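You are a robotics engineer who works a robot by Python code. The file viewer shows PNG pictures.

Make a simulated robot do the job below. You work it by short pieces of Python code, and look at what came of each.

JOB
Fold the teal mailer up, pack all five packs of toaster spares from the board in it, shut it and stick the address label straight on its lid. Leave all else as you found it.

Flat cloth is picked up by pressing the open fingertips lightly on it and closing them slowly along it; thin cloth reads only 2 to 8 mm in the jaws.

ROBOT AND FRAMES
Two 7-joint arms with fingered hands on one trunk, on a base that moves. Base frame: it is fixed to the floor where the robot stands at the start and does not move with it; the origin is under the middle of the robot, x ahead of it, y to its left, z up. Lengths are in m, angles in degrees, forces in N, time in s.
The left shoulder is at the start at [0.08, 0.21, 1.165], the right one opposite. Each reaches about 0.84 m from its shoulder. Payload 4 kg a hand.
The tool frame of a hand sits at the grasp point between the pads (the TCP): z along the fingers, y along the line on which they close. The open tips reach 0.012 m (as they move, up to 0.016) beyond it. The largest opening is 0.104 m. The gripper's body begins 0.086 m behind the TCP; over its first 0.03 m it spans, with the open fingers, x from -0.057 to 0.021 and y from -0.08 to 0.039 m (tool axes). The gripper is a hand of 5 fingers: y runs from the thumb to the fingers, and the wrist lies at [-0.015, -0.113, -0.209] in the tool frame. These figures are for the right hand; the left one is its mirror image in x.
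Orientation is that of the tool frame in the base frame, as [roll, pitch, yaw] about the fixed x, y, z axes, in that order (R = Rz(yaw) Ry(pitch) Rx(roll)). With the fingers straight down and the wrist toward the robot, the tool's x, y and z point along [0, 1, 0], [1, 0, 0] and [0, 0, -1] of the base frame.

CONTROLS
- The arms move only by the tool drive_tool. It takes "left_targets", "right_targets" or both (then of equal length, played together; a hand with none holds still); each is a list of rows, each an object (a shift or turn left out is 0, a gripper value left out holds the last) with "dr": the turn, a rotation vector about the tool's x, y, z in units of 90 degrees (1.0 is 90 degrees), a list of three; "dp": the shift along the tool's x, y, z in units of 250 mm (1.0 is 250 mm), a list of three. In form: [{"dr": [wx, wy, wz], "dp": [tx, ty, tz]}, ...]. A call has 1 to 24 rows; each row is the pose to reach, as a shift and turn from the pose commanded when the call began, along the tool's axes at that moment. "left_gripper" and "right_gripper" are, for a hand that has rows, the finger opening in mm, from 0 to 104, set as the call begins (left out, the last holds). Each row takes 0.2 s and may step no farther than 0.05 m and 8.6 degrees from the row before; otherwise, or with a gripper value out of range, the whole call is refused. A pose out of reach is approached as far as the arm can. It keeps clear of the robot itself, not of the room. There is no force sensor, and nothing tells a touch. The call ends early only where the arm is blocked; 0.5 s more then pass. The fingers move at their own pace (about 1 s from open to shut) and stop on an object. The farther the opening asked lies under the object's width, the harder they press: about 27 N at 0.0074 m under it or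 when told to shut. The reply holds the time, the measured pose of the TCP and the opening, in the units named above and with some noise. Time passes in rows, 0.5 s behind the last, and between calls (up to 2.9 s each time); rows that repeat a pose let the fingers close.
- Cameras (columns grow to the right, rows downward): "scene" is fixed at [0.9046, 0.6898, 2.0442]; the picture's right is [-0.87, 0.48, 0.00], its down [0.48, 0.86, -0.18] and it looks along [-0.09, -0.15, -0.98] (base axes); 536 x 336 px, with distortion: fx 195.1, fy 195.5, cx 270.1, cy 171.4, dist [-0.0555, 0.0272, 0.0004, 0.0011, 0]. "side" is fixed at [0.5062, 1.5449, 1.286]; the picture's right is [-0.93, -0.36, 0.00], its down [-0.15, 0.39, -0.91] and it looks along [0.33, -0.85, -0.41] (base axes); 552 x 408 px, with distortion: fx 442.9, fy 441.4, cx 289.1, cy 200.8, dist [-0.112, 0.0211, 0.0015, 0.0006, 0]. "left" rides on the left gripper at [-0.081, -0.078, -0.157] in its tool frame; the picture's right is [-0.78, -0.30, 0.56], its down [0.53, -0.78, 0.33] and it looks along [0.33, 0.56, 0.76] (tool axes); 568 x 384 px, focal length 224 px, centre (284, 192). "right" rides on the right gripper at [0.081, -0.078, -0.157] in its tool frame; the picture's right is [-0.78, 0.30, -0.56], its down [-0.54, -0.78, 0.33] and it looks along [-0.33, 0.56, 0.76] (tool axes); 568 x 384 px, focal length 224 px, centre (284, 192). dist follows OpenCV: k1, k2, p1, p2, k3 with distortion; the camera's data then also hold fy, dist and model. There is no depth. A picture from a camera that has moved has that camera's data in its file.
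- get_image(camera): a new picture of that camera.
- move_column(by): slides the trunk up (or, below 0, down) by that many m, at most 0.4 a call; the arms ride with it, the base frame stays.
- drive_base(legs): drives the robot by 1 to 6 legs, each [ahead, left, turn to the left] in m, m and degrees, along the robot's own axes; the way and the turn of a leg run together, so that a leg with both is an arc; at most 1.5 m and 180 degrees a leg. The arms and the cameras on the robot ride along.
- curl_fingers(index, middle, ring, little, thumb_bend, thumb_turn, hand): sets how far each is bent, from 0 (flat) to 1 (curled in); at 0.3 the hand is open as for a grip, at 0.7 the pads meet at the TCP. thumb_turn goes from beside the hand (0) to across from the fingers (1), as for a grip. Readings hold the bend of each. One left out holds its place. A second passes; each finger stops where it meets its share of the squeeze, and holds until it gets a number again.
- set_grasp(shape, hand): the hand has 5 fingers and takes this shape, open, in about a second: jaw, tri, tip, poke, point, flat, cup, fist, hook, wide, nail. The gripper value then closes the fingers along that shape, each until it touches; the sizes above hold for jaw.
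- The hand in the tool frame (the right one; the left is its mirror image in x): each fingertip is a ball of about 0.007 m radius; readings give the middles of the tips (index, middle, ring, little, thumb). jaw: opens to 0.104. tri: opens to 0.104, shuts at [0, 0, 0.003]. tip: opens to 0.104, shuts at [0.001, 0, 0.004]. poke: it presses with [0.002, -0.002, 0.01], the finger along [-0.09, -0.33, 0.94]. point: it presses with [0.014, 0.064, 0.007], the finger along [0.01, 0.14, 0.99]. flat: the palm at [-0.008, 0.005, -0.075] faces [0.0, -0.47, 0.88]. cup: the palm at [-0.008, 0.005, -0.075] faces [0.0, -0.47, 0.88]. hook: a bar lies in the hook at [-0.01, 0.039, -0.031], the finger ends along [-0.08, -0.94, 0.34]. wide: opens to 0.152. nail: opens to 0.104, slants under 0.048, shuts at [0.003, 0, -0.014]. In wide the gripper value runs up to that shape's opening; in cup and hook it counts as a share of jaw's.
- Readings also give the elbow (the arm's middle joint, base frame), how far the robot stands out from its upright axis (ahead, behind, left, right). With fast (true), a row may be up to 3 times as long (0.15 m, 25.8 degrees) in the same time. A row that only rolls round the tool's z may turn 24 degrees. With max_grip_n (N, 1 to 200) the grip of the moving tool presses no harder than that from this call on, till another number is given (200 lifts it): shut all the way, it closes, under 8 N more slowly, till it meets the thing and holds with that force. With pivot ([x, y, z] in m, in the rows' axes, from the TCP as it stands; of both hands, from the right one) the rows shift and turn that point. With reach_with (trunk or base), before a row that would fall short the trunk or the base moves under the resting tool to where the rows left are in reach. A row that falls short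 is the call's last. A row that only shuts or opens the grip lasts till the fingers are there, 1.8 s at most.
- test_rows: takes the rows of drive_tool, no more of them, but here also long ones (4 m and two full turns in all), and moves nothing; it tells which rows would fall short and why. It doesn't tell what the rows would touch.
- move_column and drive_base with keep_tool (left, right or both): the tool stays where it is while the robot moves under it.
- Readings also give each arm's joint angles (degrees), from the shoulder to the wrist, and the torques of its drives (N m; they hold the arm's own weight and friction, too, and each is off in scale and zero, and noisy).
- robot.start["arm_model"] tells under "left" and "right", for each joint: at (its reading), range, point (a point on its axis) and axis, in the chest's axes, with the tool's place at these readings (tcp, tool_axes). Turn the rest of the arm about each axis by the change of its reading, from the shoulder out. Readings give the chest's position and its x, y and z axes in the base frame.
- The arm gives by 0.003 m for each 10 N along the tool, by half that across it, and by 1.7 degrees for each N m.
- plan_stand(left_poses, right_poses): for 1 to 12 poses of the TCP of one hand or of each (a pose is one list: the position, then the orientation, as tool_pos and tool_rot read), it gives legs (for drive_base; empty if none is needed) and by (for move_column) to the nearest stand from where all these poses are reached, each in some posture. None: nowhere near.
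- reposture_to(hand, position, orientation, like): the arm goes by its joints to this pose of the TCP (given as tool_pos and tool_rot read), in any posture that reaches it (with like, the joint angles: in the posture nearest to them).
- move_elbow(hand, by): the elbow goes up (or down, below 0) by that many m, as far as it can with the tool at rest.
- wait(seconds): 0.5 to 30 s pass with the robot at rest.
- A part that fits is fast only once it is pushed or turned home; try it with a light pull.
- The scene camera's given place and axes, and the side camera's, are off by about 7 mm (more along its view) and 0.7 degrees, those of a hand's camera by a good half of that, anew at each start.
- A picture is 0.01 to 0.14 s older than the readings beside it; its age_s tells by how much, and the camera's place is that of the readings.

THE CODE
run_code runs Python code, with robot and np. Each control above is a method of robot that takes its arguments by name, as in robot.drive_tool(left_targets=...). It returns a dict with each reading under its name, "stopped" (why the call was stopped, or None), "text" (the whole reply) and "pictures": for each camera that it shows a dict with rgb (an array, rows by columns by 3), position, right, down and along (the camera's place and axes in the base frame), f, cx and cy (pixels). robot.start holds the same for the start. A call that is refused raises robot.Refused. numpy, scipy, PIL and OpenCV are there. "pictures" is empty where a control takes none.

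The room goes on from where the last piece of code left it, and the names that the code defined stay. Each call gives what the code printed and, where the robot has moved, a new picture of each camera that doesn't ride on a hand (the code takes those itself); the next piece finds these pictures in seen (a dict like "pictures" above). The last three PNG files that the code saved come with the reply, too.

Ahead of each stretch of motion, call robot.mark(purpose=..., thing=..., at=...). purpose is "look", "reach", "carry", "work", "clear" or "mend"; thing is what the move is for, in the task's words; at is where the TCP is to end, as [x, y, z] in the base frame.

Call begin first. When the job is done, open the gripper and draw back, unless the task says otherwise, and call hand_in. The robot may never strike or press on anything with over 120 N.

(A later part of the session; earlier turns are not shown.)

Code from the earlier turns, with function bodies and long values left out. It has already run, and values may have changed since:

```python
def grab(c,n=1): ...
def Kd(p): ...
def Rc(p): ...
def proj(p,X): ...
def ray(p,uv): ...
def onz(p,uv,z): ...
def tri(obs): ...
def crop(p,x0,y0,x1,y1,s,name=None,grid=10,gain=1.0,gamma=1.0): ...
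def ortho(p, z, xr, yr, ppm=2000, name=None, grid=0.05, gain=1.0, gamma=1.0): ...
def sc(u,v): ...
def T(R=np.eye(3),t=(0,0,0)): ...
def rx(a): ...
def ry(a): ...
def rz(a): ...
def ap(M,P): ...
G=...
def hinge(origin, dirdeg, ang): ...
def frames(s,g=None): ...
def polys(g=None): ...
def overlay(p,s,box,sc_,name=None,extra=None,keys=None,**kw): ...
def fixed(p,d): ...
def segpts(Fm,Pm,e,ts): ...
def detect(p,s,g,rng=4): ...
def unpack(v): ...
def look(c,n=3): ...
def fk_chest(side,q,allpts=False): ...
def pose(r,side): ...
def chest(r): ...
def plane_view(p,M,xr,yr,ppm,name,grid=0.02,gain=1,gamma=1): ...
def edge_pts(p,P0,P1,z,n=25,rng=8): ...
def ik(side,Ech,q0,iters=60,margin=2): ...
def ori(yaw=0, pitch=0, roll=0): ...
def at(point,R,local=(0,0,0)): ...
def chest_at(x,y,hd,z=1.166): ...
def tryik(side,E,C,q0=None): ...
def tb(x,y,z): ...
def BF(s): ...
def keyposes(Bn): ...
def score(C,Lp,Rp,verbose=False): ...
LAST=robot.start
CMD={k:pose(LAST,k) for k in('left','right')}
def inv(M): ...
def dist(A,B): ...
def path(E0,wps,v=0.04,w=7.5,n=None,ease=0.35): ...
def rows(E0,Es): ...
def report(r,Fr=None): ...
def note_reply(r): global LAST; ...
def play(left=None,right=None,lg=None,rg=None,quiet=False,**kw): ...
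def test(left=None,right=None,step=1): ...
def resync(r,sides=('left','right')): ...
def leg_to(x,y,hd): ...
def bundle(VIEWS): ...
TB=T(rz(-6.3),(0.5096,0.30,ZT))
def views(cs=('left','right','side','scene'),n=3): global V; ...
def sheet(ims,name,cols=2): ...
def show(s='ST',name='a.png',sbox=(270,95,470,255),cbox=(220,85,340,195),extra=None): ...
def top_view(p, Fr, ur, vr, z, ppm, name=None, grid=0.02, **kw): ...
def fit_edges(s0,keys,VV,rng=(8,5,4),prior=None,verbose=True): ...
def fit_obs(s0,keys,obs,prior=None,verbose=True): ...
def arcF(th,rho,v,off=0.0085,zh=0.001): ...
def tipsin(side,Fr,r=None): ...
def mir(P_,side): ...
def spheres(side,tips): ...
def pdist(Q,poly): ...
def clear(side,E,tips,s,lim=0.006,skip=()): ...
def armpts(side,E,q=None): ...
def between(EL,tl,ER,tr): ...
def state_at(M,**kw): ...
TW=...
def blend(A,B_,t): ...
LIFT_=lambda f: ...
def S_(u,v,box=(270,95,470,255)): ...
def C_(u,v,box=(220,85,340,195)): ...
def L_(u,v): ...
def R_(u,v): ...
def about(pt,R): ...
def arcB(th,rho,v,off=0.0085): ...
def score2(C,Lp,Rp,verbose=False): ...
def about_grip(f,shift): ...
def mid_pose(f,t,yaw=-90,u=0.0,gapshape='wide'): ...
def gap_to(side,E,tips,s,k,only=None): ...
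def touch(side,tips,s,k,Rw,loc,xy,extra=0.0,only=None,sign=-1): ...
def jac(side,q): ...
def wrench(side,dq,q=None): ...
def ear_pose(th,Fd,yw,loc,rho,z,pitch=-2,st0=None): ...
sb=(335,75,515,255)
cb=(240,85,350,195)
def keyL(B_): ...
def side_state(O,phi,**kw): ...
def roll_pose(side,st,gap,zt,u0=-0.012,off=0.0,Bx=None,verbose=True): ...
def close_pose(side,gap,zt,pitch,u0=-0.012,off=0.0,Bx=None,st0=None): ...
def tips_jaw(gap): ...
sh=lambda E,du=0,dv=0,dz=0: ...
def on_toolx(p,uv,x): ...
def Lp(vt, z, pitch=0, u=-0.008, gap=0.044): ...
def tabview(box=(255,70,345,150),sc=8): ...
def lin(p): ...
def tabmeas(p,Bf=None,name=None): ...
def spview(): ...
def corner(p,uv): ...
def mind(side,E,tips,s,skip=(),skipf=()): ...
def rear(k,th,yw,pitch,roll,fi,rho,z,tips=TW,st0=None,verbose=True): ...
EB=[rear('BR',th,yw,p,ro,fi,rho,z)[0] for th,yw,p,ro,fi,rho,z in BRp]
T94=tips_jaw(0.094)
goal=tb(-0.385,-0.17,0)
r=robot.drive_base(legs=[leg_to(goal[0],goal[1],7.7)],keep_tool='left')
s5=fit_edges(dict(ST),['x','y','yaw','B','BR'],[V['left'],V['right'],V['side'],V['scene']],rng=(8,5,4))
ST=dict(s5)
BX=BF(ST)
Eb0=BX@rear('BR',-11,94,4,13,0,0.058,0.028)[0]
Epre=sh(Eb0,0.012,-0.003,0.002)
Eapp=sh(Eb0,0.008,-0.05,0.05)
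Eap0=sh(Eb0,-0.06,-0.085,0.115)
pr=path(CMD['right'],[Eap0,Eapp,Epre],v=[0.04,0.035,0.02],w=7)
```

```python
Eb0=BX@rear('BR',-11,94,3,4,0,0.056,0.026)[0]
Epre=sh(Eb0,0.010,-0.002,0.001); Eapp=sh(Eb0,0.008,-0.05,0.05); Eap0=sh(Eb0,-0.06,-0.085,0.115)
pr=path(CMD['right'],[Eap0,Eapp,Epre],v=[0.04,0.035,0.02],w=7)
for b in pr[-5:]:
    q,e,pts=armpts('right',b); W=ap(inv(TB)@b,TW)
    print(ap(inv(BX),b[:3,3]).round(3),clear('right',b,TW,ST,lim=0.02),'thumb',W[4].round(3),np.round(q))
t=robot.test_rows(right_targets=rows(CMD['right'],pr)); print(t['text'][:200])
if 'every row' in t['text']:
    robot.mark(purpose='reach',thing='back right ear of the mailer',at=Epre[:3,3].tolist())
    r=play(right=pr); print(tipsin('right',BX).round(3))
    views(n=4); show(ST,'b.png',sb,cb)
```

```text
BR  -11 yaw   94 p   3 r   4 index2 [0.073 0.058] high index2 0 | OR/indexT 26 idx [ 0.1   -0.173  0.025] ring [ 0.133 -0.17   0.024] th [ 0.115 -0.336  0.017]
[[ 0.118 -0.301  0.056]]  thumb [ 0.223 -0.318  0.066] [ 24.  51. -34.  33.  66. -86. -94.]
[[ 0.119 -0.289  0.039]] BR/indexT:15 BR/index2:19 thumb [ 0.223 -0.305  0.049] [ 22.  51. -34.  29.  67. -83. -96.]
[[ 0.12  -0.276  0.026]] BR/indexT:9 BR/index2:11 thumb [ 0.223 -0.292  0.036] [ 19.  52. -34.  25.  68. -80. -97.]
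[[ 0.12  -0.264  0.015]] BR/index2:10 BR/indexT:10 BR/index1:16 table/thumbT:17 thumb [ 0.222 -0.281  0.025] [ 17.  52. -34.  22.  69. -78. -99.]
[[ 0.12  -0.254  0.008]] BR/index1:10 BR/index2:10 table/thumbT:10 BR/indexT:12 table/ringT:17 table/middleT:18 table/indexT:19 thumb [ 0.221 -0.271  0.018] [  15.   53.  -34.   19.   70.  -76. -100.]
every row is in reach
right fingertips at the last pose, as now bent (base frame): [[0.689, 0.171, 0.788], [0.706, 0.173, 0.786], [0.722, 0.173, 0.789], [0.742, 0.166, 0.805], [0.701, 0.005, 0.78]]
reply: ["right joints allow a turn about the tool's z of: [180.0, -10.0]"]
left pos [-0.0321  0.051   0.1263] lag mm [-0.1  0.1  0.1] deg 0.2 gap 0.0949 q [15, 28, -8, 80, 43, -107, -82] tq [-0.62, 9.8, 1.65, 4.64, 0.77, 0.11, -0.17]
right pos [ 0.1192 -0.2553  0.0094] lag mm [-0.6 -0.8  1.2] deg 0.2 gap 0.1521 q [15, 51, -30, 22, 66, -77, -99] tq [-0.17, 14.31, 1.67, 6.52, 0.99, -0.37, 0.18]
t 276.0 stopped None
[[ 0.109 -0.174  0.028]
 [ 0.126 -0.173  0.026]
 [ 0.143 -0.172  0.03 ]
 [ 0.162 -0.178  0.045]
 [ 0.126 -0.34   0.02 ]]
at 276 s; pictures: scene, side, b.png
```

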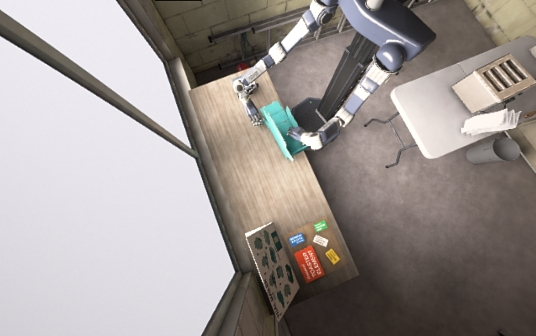

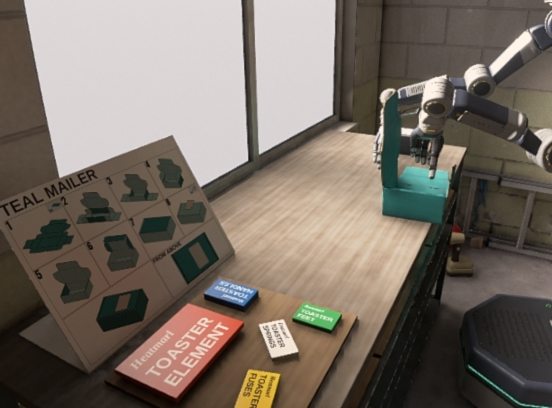

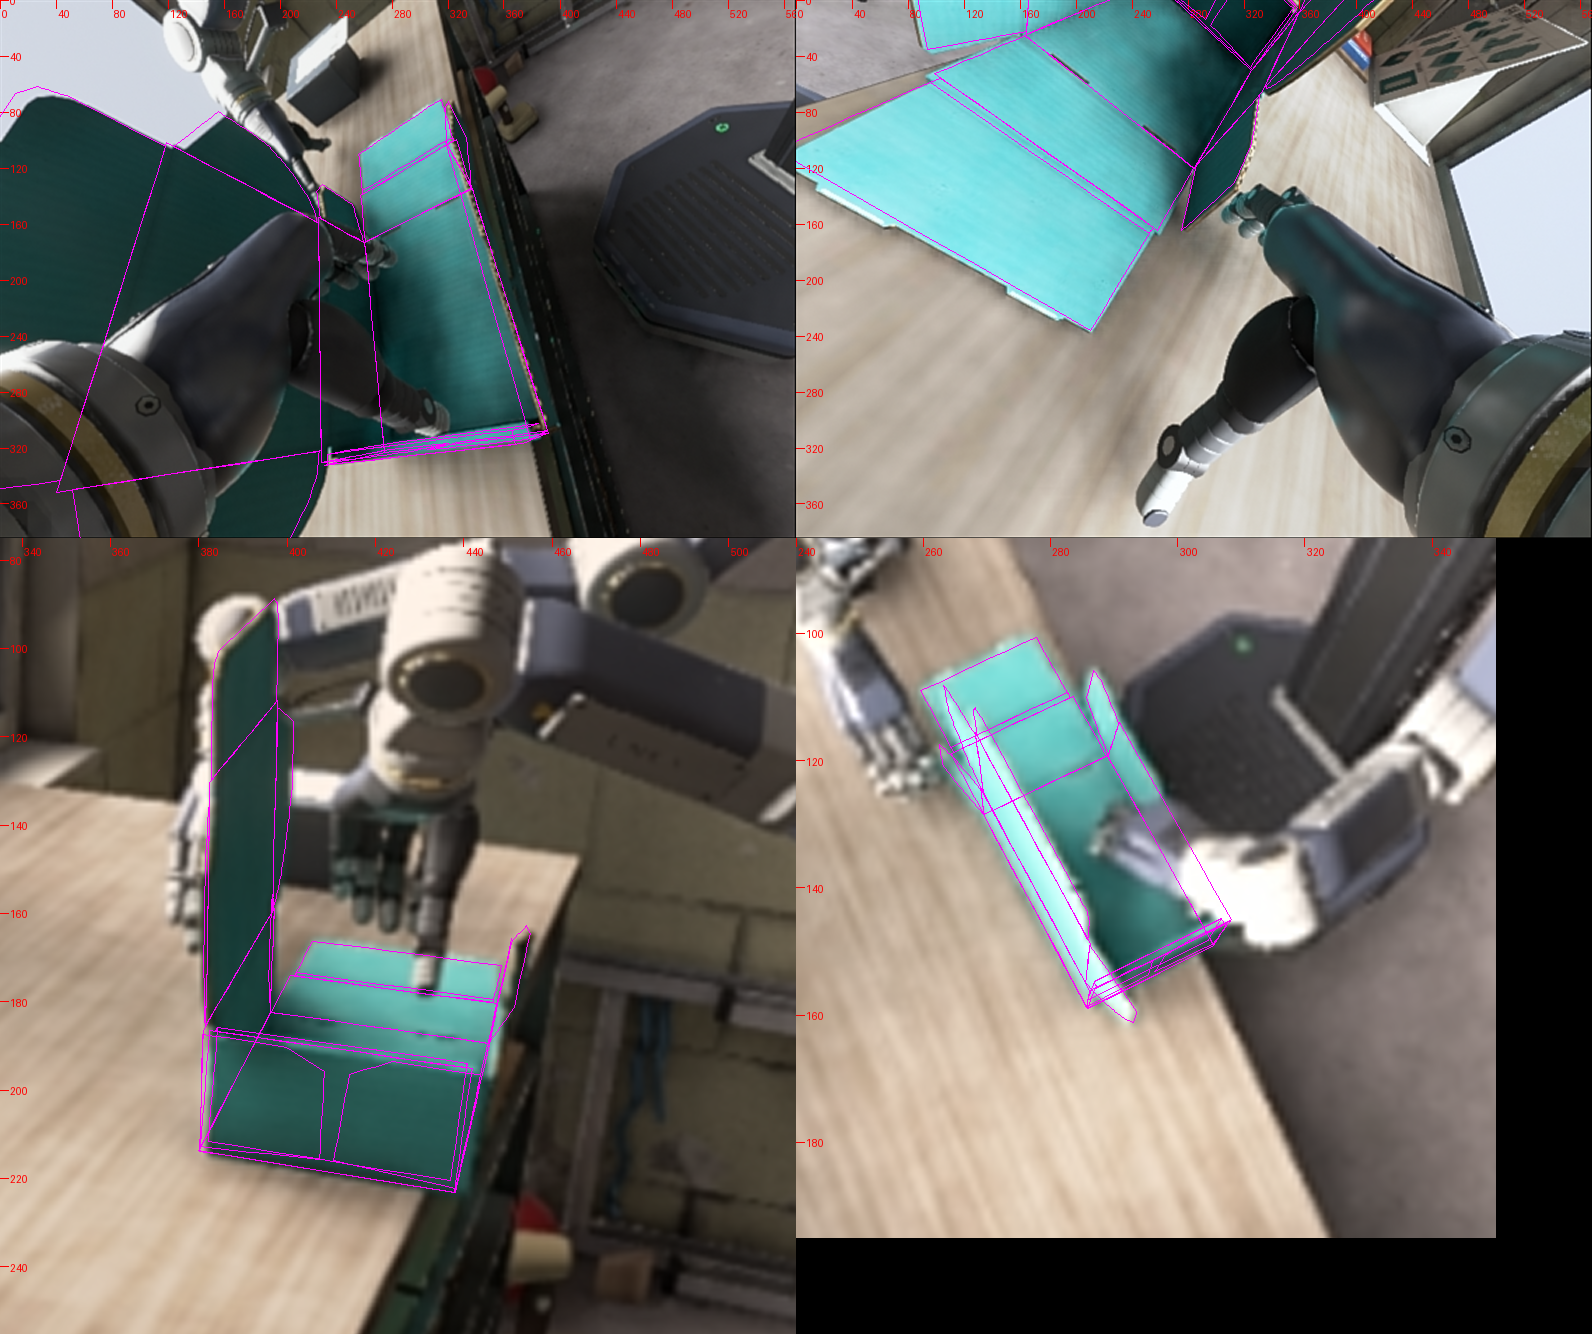

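```python
BP=BX@T(t=(0.02,0.07,0))@T(rz(-8.8))@T(t=(-0.02,-0.07,0))
print(ap(inv(TB),BP[:3,3]),ap(inv(TB)@BP,[(-0.0726,-0.285,0),(-0.0765,-0.122,0),(-0.0765,0.122,0)]).round(3))
Ed=BP@rear('BR',-3,103,4,10,0,0.060,0.027)[0]
pr=path(CMD['right'],[sh(Eb0,0.001,0,0),Ed],v=[0.008,0.011],w=3)
print(len(pr))
robot.mark(purpose='work',thing='mailer (turn it so the right side panel overhangs)',at=Ed[:3,3].tolist())
r=play(right=pr)
views(n=4)
s6=dict(ST,x=BP[0,3],y=BP[1,3],yaw=ST['yaw']-8.8,BR=-5)
s6=fit_edges(s6,['x','y','yaw','B','BR'],[V['left'],V['right'],V['side'],V['scene']],rng=(12,8,5,4))
show(s6,'b.png',sb,cb)
print(ap(inv(TB),BF(s6)[:3,3]),ap(inv(TB)@BF(s6),[(-0.0726,-0.285,0),(-0.0765,-0.122,0),(-0.0765,0.122,0)]).round(3))
```

```text
[[0.0588 0.0591 0.    ]] [[-0.034 -0.22   0.   ]
 [-0.026 -0.057  0.   ]
 [-0.009  0.186  0.   ]]
BR   -3 yaw  103 p   4 r  10 indexT [0.06  0.027] high index2 3 | OR/indexT 21 idx [ 0.089 -0.179  0.027] ring [ 0.122 -0.171  0.022] th [ 0.128 -0.338  0.015]
7
reply: ["right joints allow a turn about the tool's z of: [210.0, -20.0]"]
left pos [-0.0321  0.0509  0.1264] lag mm [-0.1 -0.   0.2] deg 0.2 gap 0.0949 q [15, 29, -8, 80, 43, -107, -81] tq [-0.64, 10.01, 1.62, 4.61, 0.81, 0.08, -0.16]
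right pos [ 0.0581 -0.2658  0.0079] lag mm [-0.5  0.8  1.3] deg 0.2 gap 0.1521 q [24, 41, -34, 40, 64, -85, -90] tq [-0.65, 13.13, 1.99, 6.01, 1.02, -0.43, 0.17]
t 277.8 stopped None
[13, 15, 21, 25] x 0.5711(0.0007) y 0.3527(0.0004) yaw -9.832(0.2) B 84.09(0.6) BR -4.197(0.5)
[[0.0553 0.0591 0.    ]] [[-0.035 -0.221  0.   ]
 [-0.029 -0.058  0.   ]
 [-0.013  0.186  0.   ]]
at 278 s; pictures: scene, side, b.png
```

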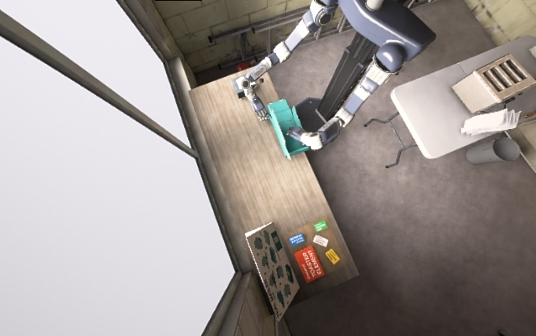

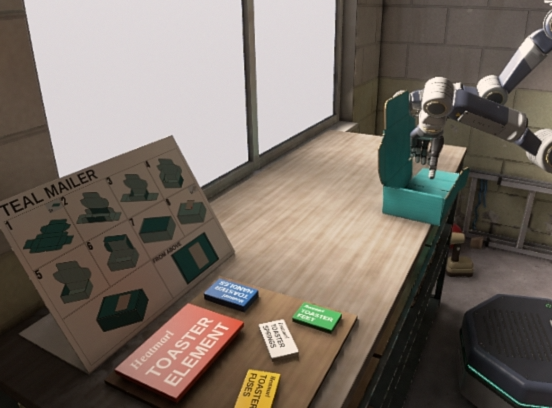

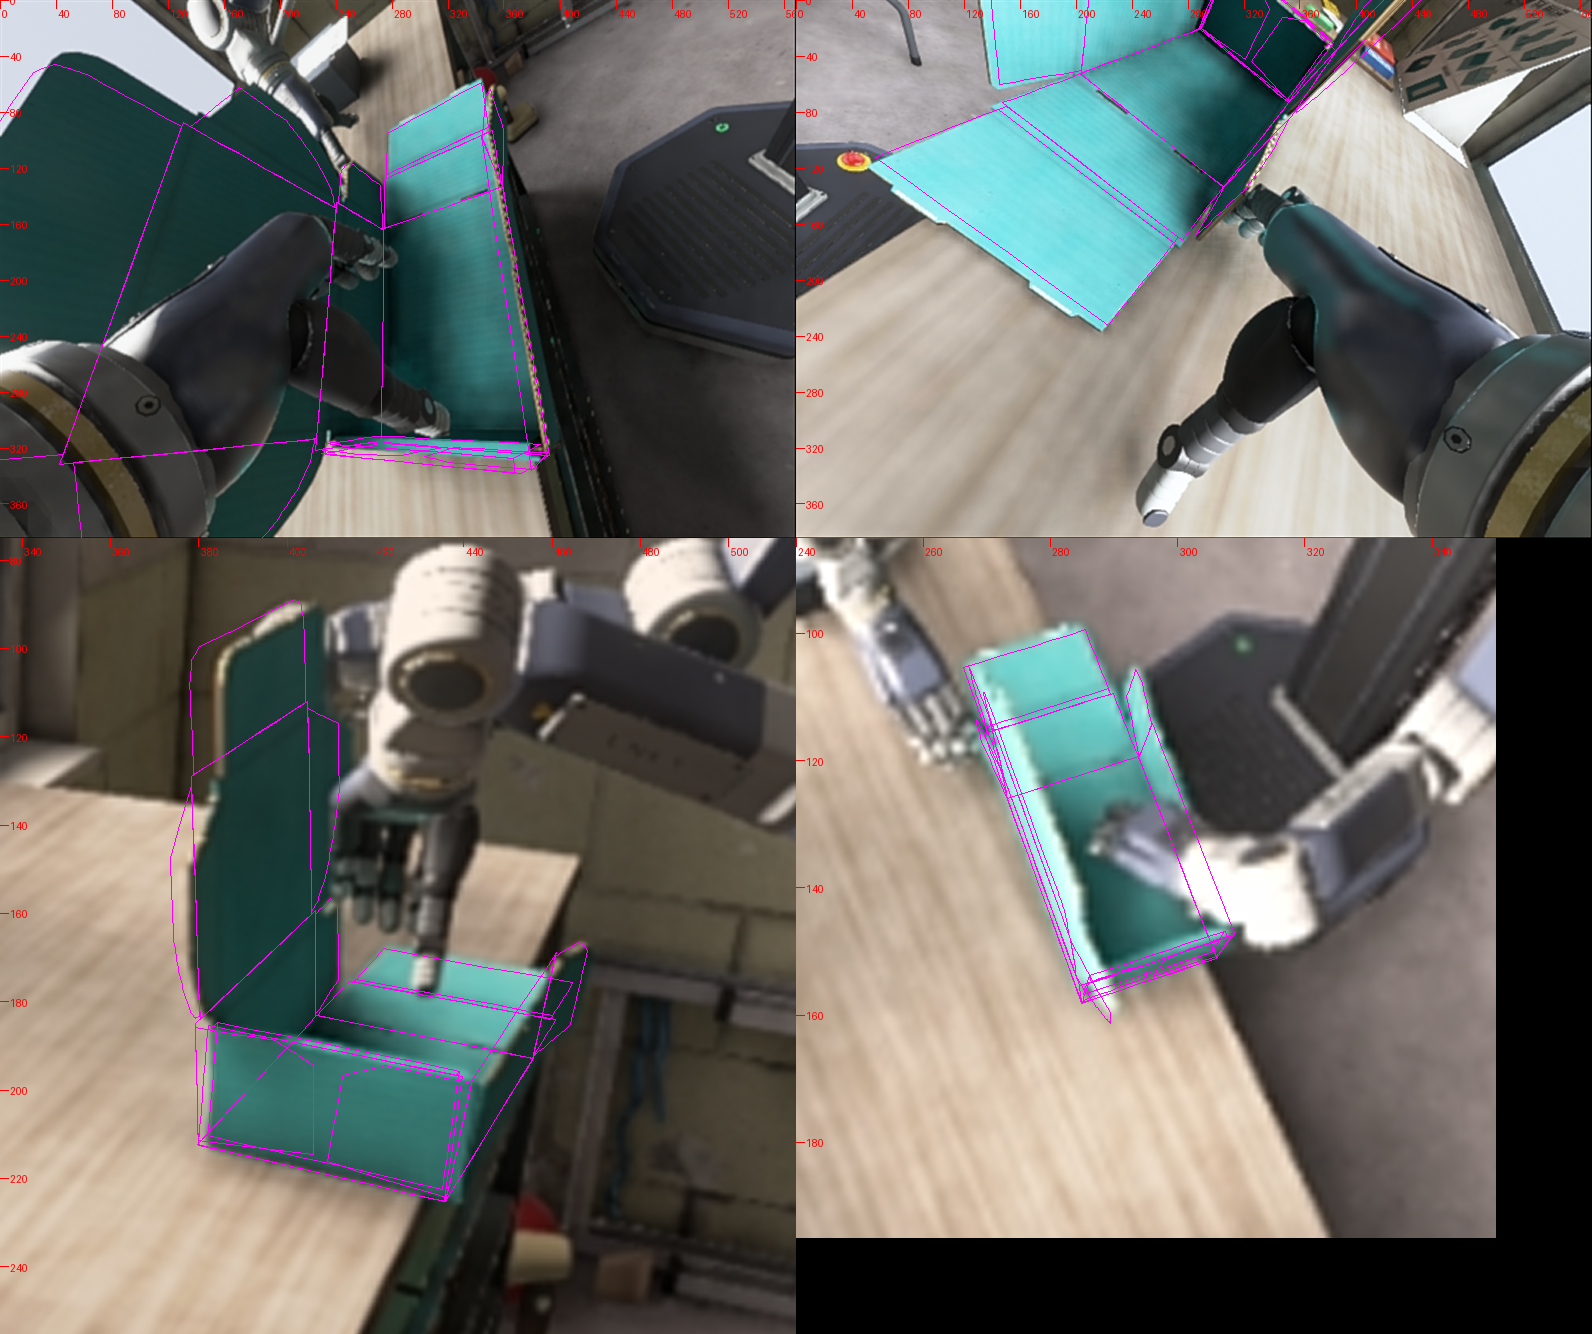

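```python
s6=fit_edges(dict(s6,B=88.5,x=s6['x']+0.001),['x','y','yaw','B','BR'],[V['left'],V['right'],V['side'],V['scene']],rng=(5,4,3))
sheet([overlay(V['left'],s6,(200,50,420,340),3),overlay(V['right'],s6,(40,0,400,250),2.6)],'b.png')
ST=dict(s6); BX=BF(ST); RB=BX[:3,:3]
ELhold=BX@at((-0.008,0.042,0.0005),ori(-73,0))
pl=path(CMD['left'],[sh(ELhold,-0.002,0,0.085),sh(ELhold,0,0,0.028),ELhold],v=[0.025,0.03,0.012],w=6)
for a in pl: print(ap(inv(BX),a[:3,3]).round(3),clear('left',a,T94,ST,lim=0.012))
print(ap(inv(TB)@ELhold,mir(T94,'left')).round(3))
test(left=pl)
```

```text
[12, 15, 23, 26] x 0.571(0.0006) y 0.3528(0.0004) yaw -9.807(0.2) B 90.74(0.7) BR -7.256(0.5)
[[-0.017  0.043  0.112]] 
[[-0.011  0.042  0.091]] 
[[-0.009  0.042  0.062]] IL/thumbT:11
[[-0.008  0.042  0.031]] IL/thumbT:11
[[-0.008  0.042  0.015]] base/middleT:1 base/indexT:2 base/thumbT:2 table/middleT:4 table/indexT:4 table/thumbT:5 base/ringT:5
[[-0.008  0.042  0.004]] base/indexT:-8 base/thumbT:-8 base/middleT:-7 table/middleT:-7 table/indexT:-6 table/thumbT:-6 base/ringT:-6
[[-0.008  0.042  0.   ]] table/middleT:-11 table/indexT:-10 table/thumbT:-10 base/ringT:-7 table/ringT:-7 base/thumbT:-6 base/indexT:-4
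[[ 0.057  0.048 -0.003]
 [ 0.073  0.052 -0.004]
 [ 0.09   0.055  0.   ]
 [ 0.104  0.061  0.017]
 [ 0.037  0.155 -0.002]]
left every row is in reach
left fingertips at the last pose, as now bent (base frame): [[0.571, 0.34, 0.757], [0.587, 0.342, 0.757], [0.604, 0.344, 0.761], [0.618, 0.349, 0.778], [0.563, 0.449, 0.758]]
at 278 s; pictures: scene, side, b.png
```

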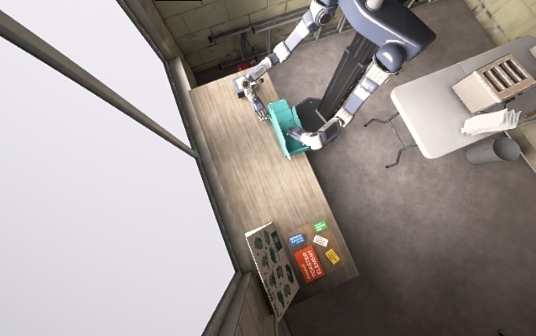

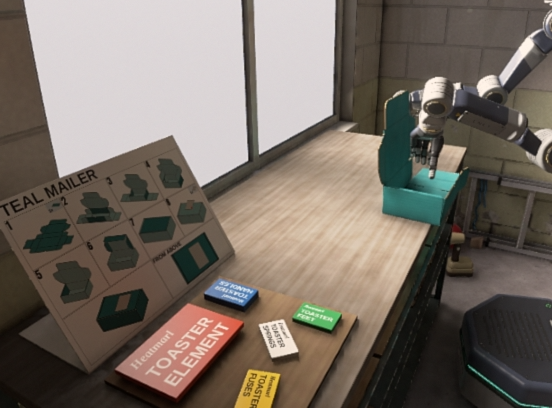

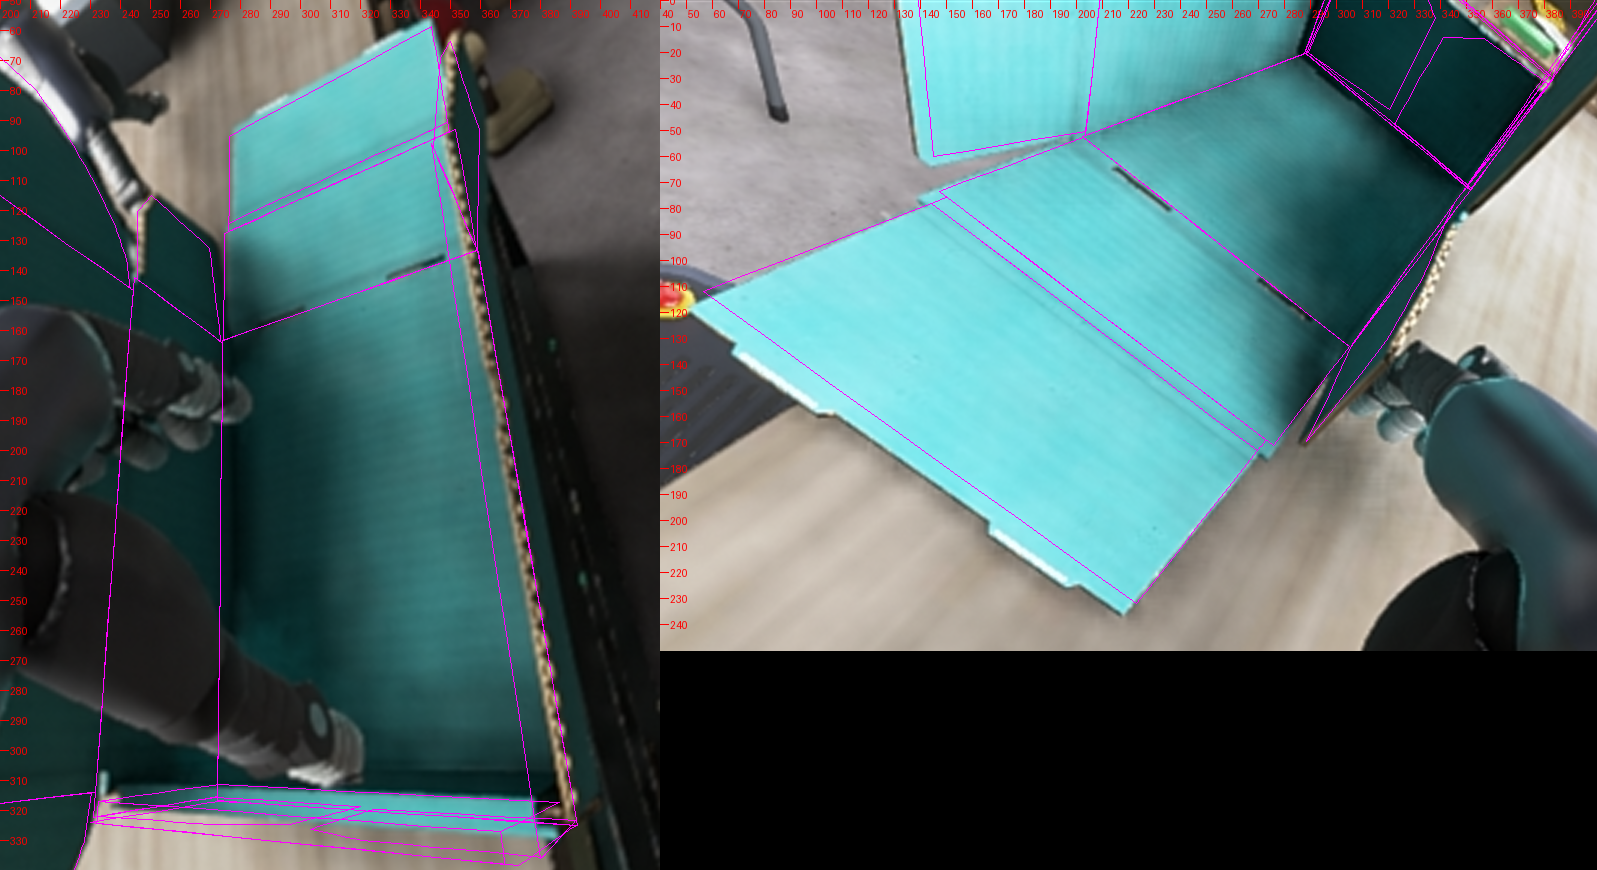

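```python
pR,pL=V['right'],V['left']
obs=[(pR,'base',(-0.04,-0.1153),(225.5,73)),(pR,'base',(0.04,-0.1153),(280,114.5)),(pR,'IR',(G['hi'],-G['ai']),(50,118)),(pR,'IR',(G['hi'],G['ai']),(217.5,236.5)),
     (pL,'base',(-0.04,-0.1153),(338.5,138)),(pL,'base',(0.04,-0.1153),(290,155)),(pL,'OL',(G['ho'],G['ao']),(385,329.5)),(pL,'OL',((G['ho'],G['ao']),(G['ho'],-G['ao'])),(260,322.5))]
s6=fit_obs(ST,['x','y','yaw'],obs); s6['B']=90
sheet([overlay(V['left'],s6,(200,50,420,340),3),overlay(V['right'],s6,(40,0,400,250),2.6)],'b.png')
ST=dict(s6); BX=BF(ST); RB=BX[:3,:3]
ELhold=BX@at((-0.008,0.042,0.0005),ori(-73,0))
pl=path(CMD['left'],[sh(ELhold,-0.002,0,0.085),sh(ELhold,0,0,0.028),ELhold],v=[0.025,0.028,0.010],w=6)
robot.mark(purpose='work',thing='floor of the mailer (hold it down)',at=ELhold[:3,3].tolist())
r=play(left=pl); print(tipsin('left',BX).round(4))
views(n=4); show(ST,'a.png',sb,cb)
```

```text
x 0.5638(0.0006) y 0.3487(0.0006) yaw -8.27(0.2) | res [ 0.3 -2.3  0.4 -2.2 -2.8 -0.5  4.5  0.  -1.   3.1  3.1  3.  -0.5 -1.2
 -0. ]
reply: ["left joints allow a turn about the tool's z of: [100.0, -250.0]"]
left pos [-0.0075  0.0403  0.0135] lag mm [ 0.5 -1.7 13. ] deg 1.4 gap 0.0935 q [14, 26, -10, 61, 42, -90, -96] tq [0.09, 1.75, 0.12, -1.0, -2.29, 1.24, -0.46]
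right pos [ 0.1091 -0.2561  0.0076] lag mm [-0.8 -0.5  1. ] deg 0.2 gap 0.1521 q [24, 41, -34, 39, 64, -85, -90] tq [-0.65, 13.11, 1.99, 6.02, 1.15, -0.31, 0.12]
t 279.6 stopped None
[[ 0.0025 -0.013   0.0106]
 [ 0.0189 -0.0079  0.0119]
 [ 0.0354 -0.0037  0.0148]
 [ 0.0475  0.004   0.0312]
 [-0.0231  0.0937  0.0088]]
at 280 s; pictures: scene, side, b.png, a.png
```

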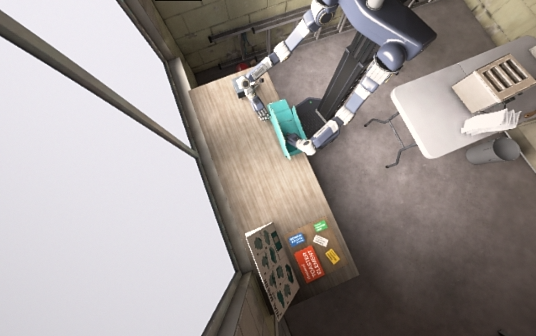

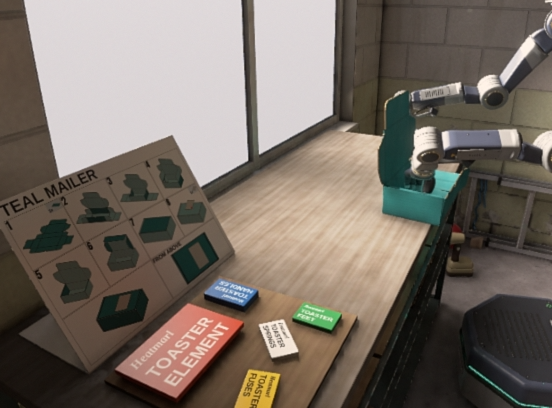

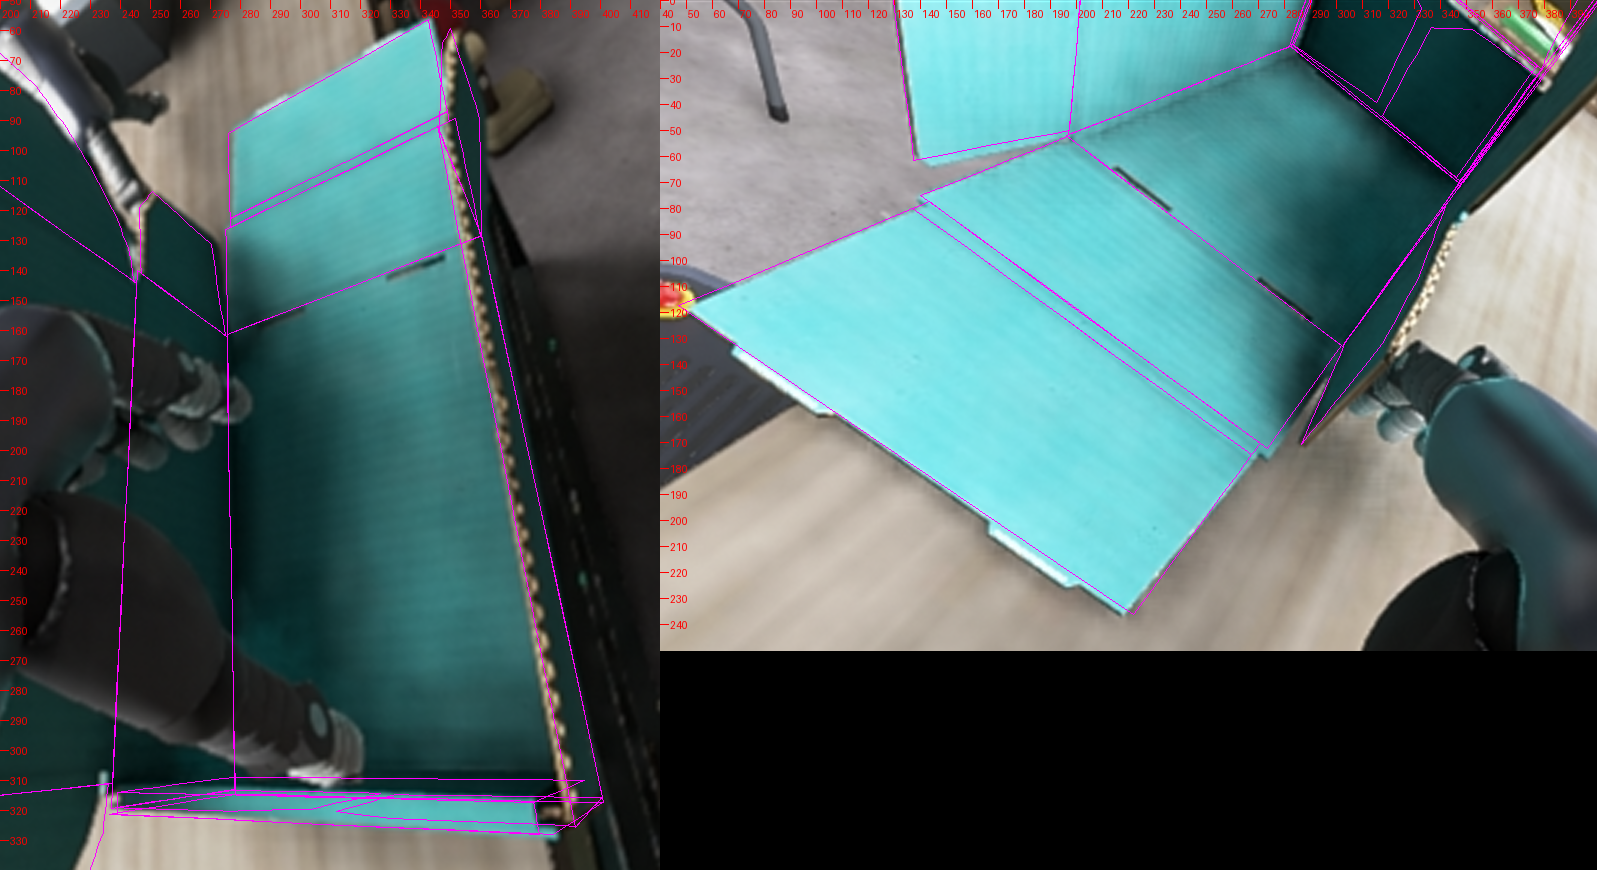

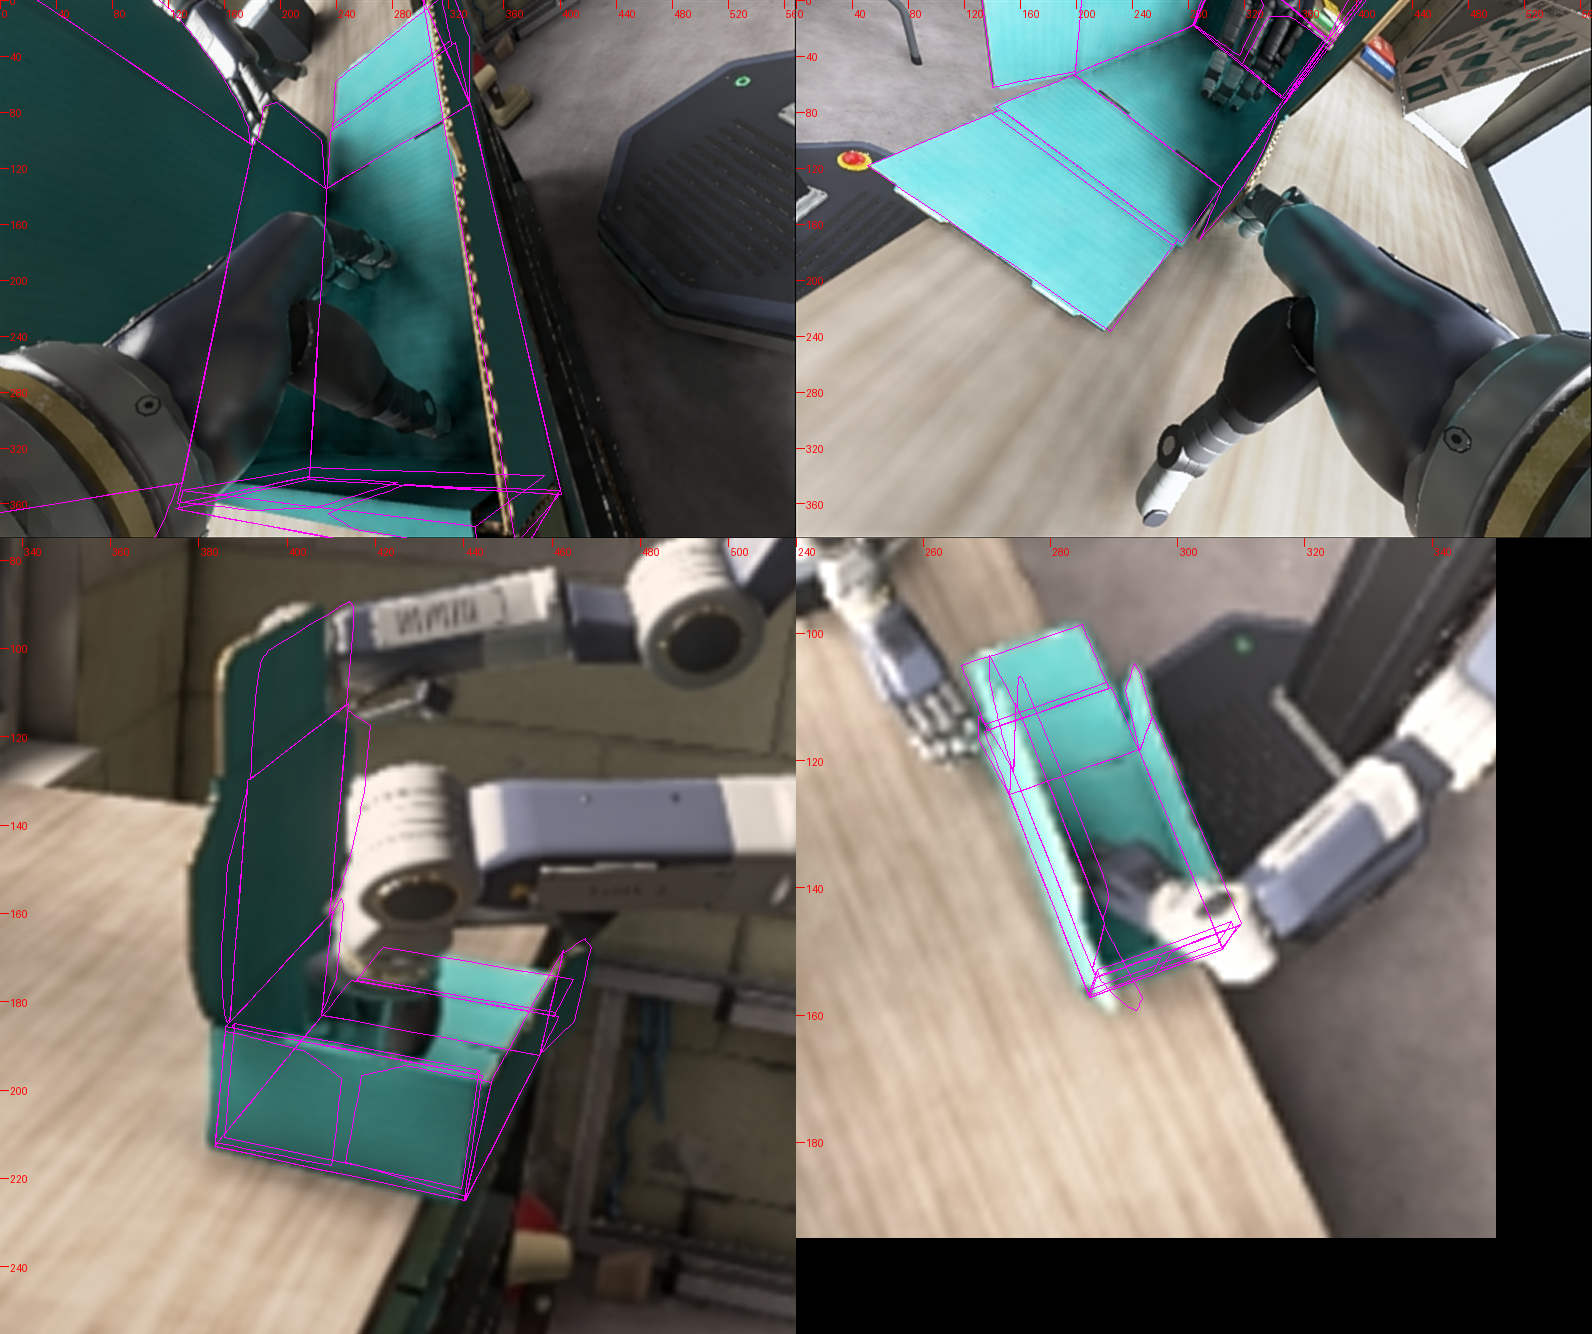

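```python
ST.update(x=ST['x']+0.003,B=87.5); BX=BF(ST); RB=BX[:3,:3]
Z0=dict(ST,x=0,y=0,z=0,yaw=0)
pr=path(CMD['right'],[BX@E for E in EB[1:5]],v=0.016,w=5)
for b in pr: print(ap(inv(BX)@b,TW)[[0,2,4]].round(3).tolist(),clear('right',b,TW,ST,lim=0.008,skip=('BR',)))
robot.mark(purpose='work',thing='back right ear of the mailer',at=pr[-1][:3,3].tolist())
r=play(right=pr); print(tipsin('right',BX).round(3))
views(n=4); show(dict(ST,BR=90),'a.png',sb,cb)
```

```text
[[0.079, -0.179, 0.025], [0.112, -0.172, 0.021], [0.112, -0.339, 0.014]] table/thumbT:6
[[0.066, -0.179, 0.025], [0.099, -0.172, 0.021], [0.1, -0.339, 0.013]] table/thumbT:5
[[0.054, -0.176, 0.024], [0.087, -0.17, 0.021], [0.084, -0.337, 0.014]] table/thumbT:6
[[0.041, -0.168, 0.023], [0.074, -0.163, 0.021], [0.067, -0.33, 0.015]] table/thumbT:7
[[0.032, -0.158, 0.022], [0.065, -0.154, 0.021], [0.051, -0.321, 0.015]] table/thumbT:7
[[0.023, -0.147, 0.021], [0.057, -0.145, 0.022], [0.035, -0.311, 0.016]] table/thumbT:8
[[0.016, -0.139, 0.02], [0.049, -0.139, 0.022], [0.018, -0.303, 0.017]] 
[[0.009, -0.133, 0.02], [0.042, -0.134, 0.022], [0.002, -0.297, 0.017]] 
[[0.003, -0.128, 0.02], [0.036, -0.131, 0.022], [-0.01, -0.292, 0.018]] 
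reply: ["right joints allow a turn about the tool's z of: [160.0, -160.0]"]
left pos [-0.0102  0.0399  0.0134] lag mm [ 0.7 -1.7 12.9] deg 1.1 gap 0.0947 q [14, 26, -10, 61, 42, -90, -96] tq [-0.69, 2.13, 0.13, -0.15, -1.71, 0.9, -0.43]
right pos [ 0.0012 -0.21    0.0058] lag mm [ 0.8 -0.7  0.9] deg 0.3 gap 0.1521 q [34, 5, -38, 86, 38, -72, -70] tq [-0.33, 4.99, 0.68, 7.54, 1.06, 0.76, 0.17]
t 282.6 stopped None
[[ 0.002 -0.128  0.022]
 [ 0.018 -0.129  0.021]
 [ 0.036 -0.131  0.026]
 [ 0.052 -0.14   0.045]
 [-0.008 -0.294  0.02 ]]
at 283 s; pictures: scene, side, a.png
```

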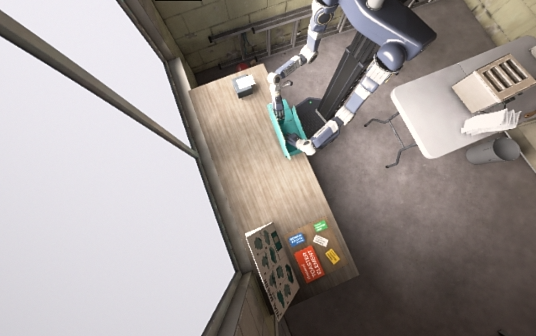

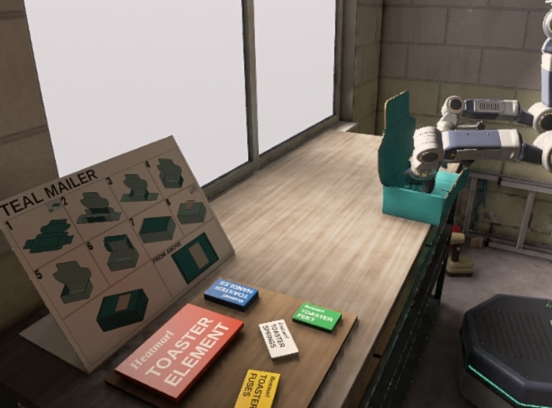

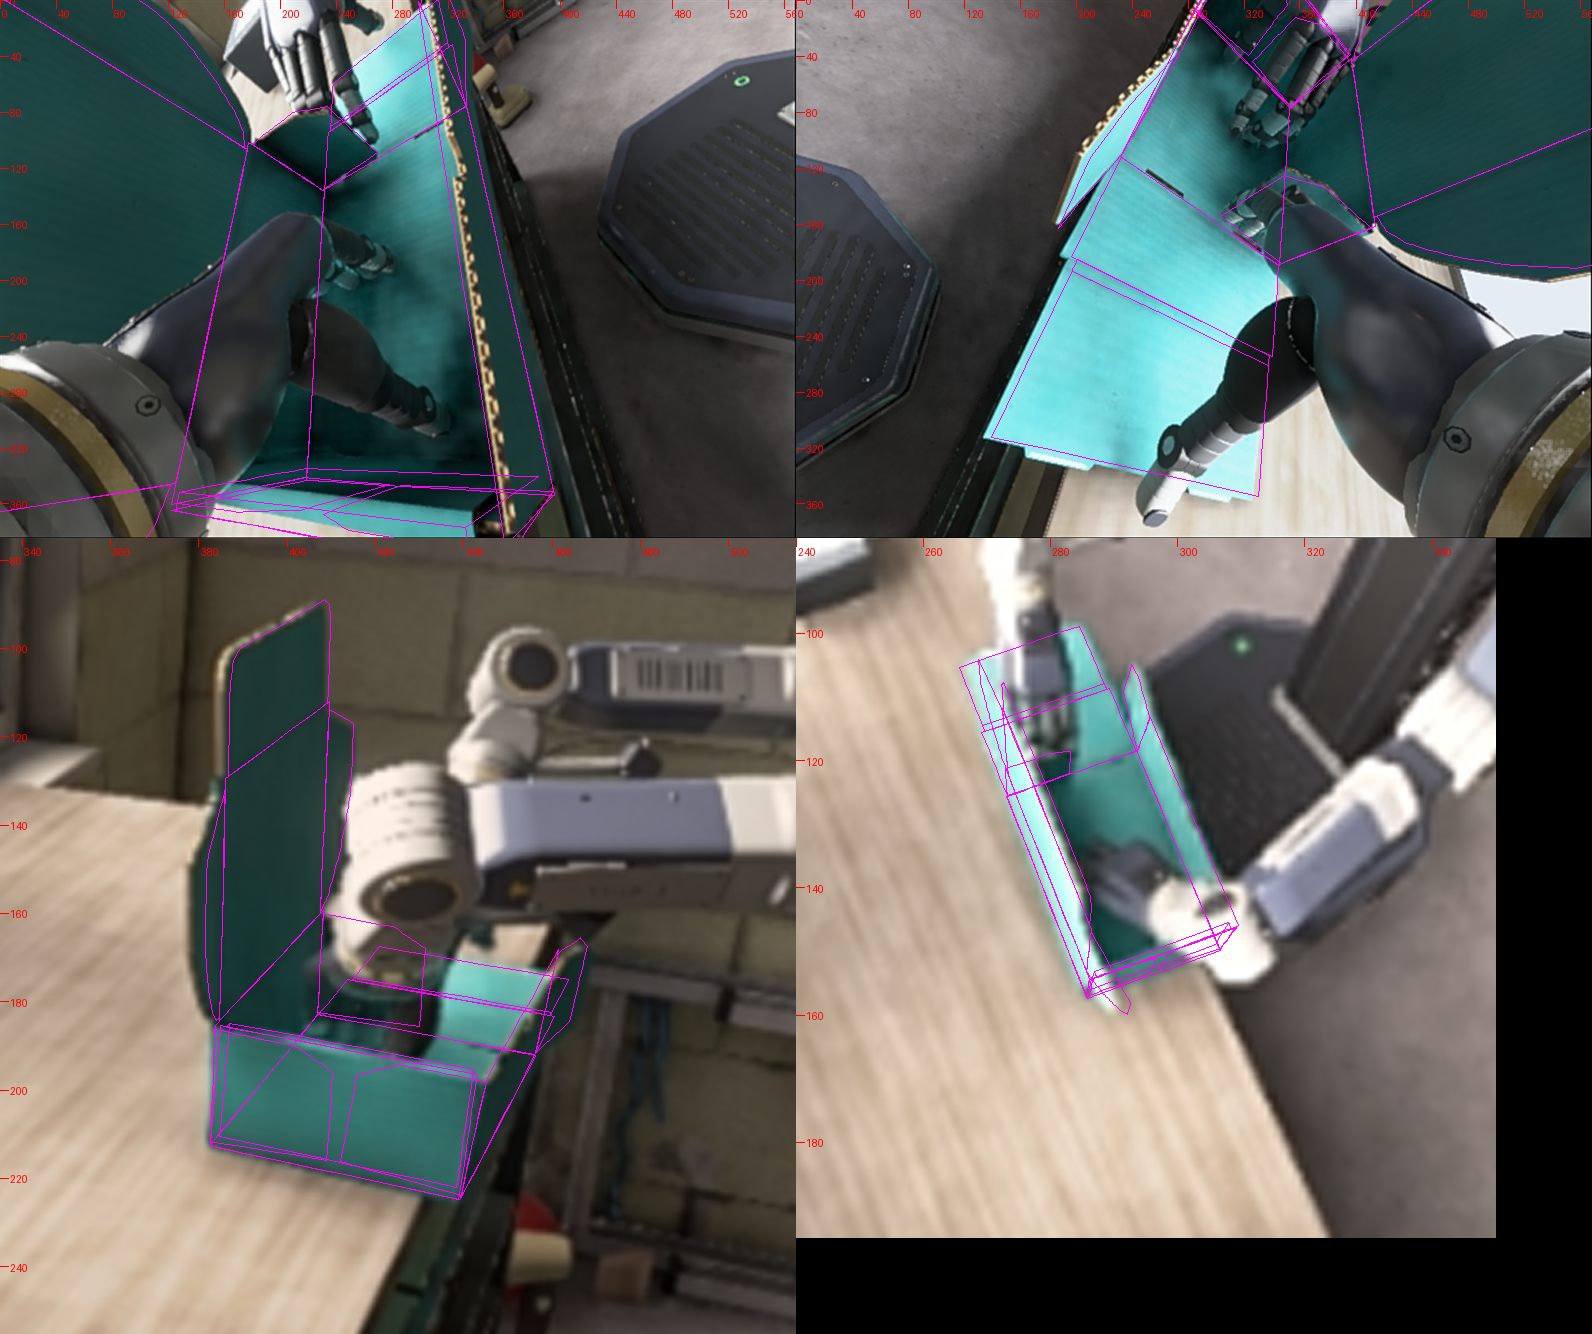

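```python
BXe=BX@T(t=(-0.001,-0.001,0))
pr=path(CMD['right'],[BXe@E for E in EB[5:]],v=0.016,w=5)
print(len(pr),between(pose(LAST,'left'),T94,pr[-1],TW))
robot.mark(purpose='work',thing='back right ear of the mailer',at=pr[-1][:3,3].tolist())
r=play(right=pr); print(tipsin('right',BX).round(3))
views(n=4); show(dict(ST,BR=172),'a.png',sb,cb)
sheet([overlay(V['left'],dict(ST,BR=172),(140,60,300,220),5,gain=2,gamma=0.8,keys=['BR','B']),overlay(V['right'],dict(ST,BR=172),(260,90,420,250),5,gain=2,gamma=0.8,keys=['BR','B'])],'b.png')
```

```text
9 L middle1 - R index1 14 mm
reply: ["right joints allow a turn about the tool's z of: [150.0, -160.0]"]
left pos [-0.0104  0.0402  0.0134] lag mm [ 0.6 -1.4 12.9] deg 1.1 gap 0.0934 q [14, 26, -10, 61, 42, -90, -96] tq [-0.83, 2.54, 0.17, -0.21, -1.97, 0.8, -0.31]
right pos [-0.0127 -0.1084  0.0047] lag mm [-2.7  0.4  0.5] deg 0.0 gap 0.1521 q [18, 8, -63, 85, -14, -54, 11] tq [0.02, 6.92, 1.78, 8.33, -1.03, 1.49, 0.27]
t 285.0 stopped None
[[ 0.03  -0.037  0.017]
 [ 0.046 -0.047  0.021]
 [ 0.055 -0.057  0.029]
 [ 0.06  -0.07   0.051]
 [-0.068 -0.172  0.02 ]]
at 285 s; pictures: scene, side, a.png, b.png
```

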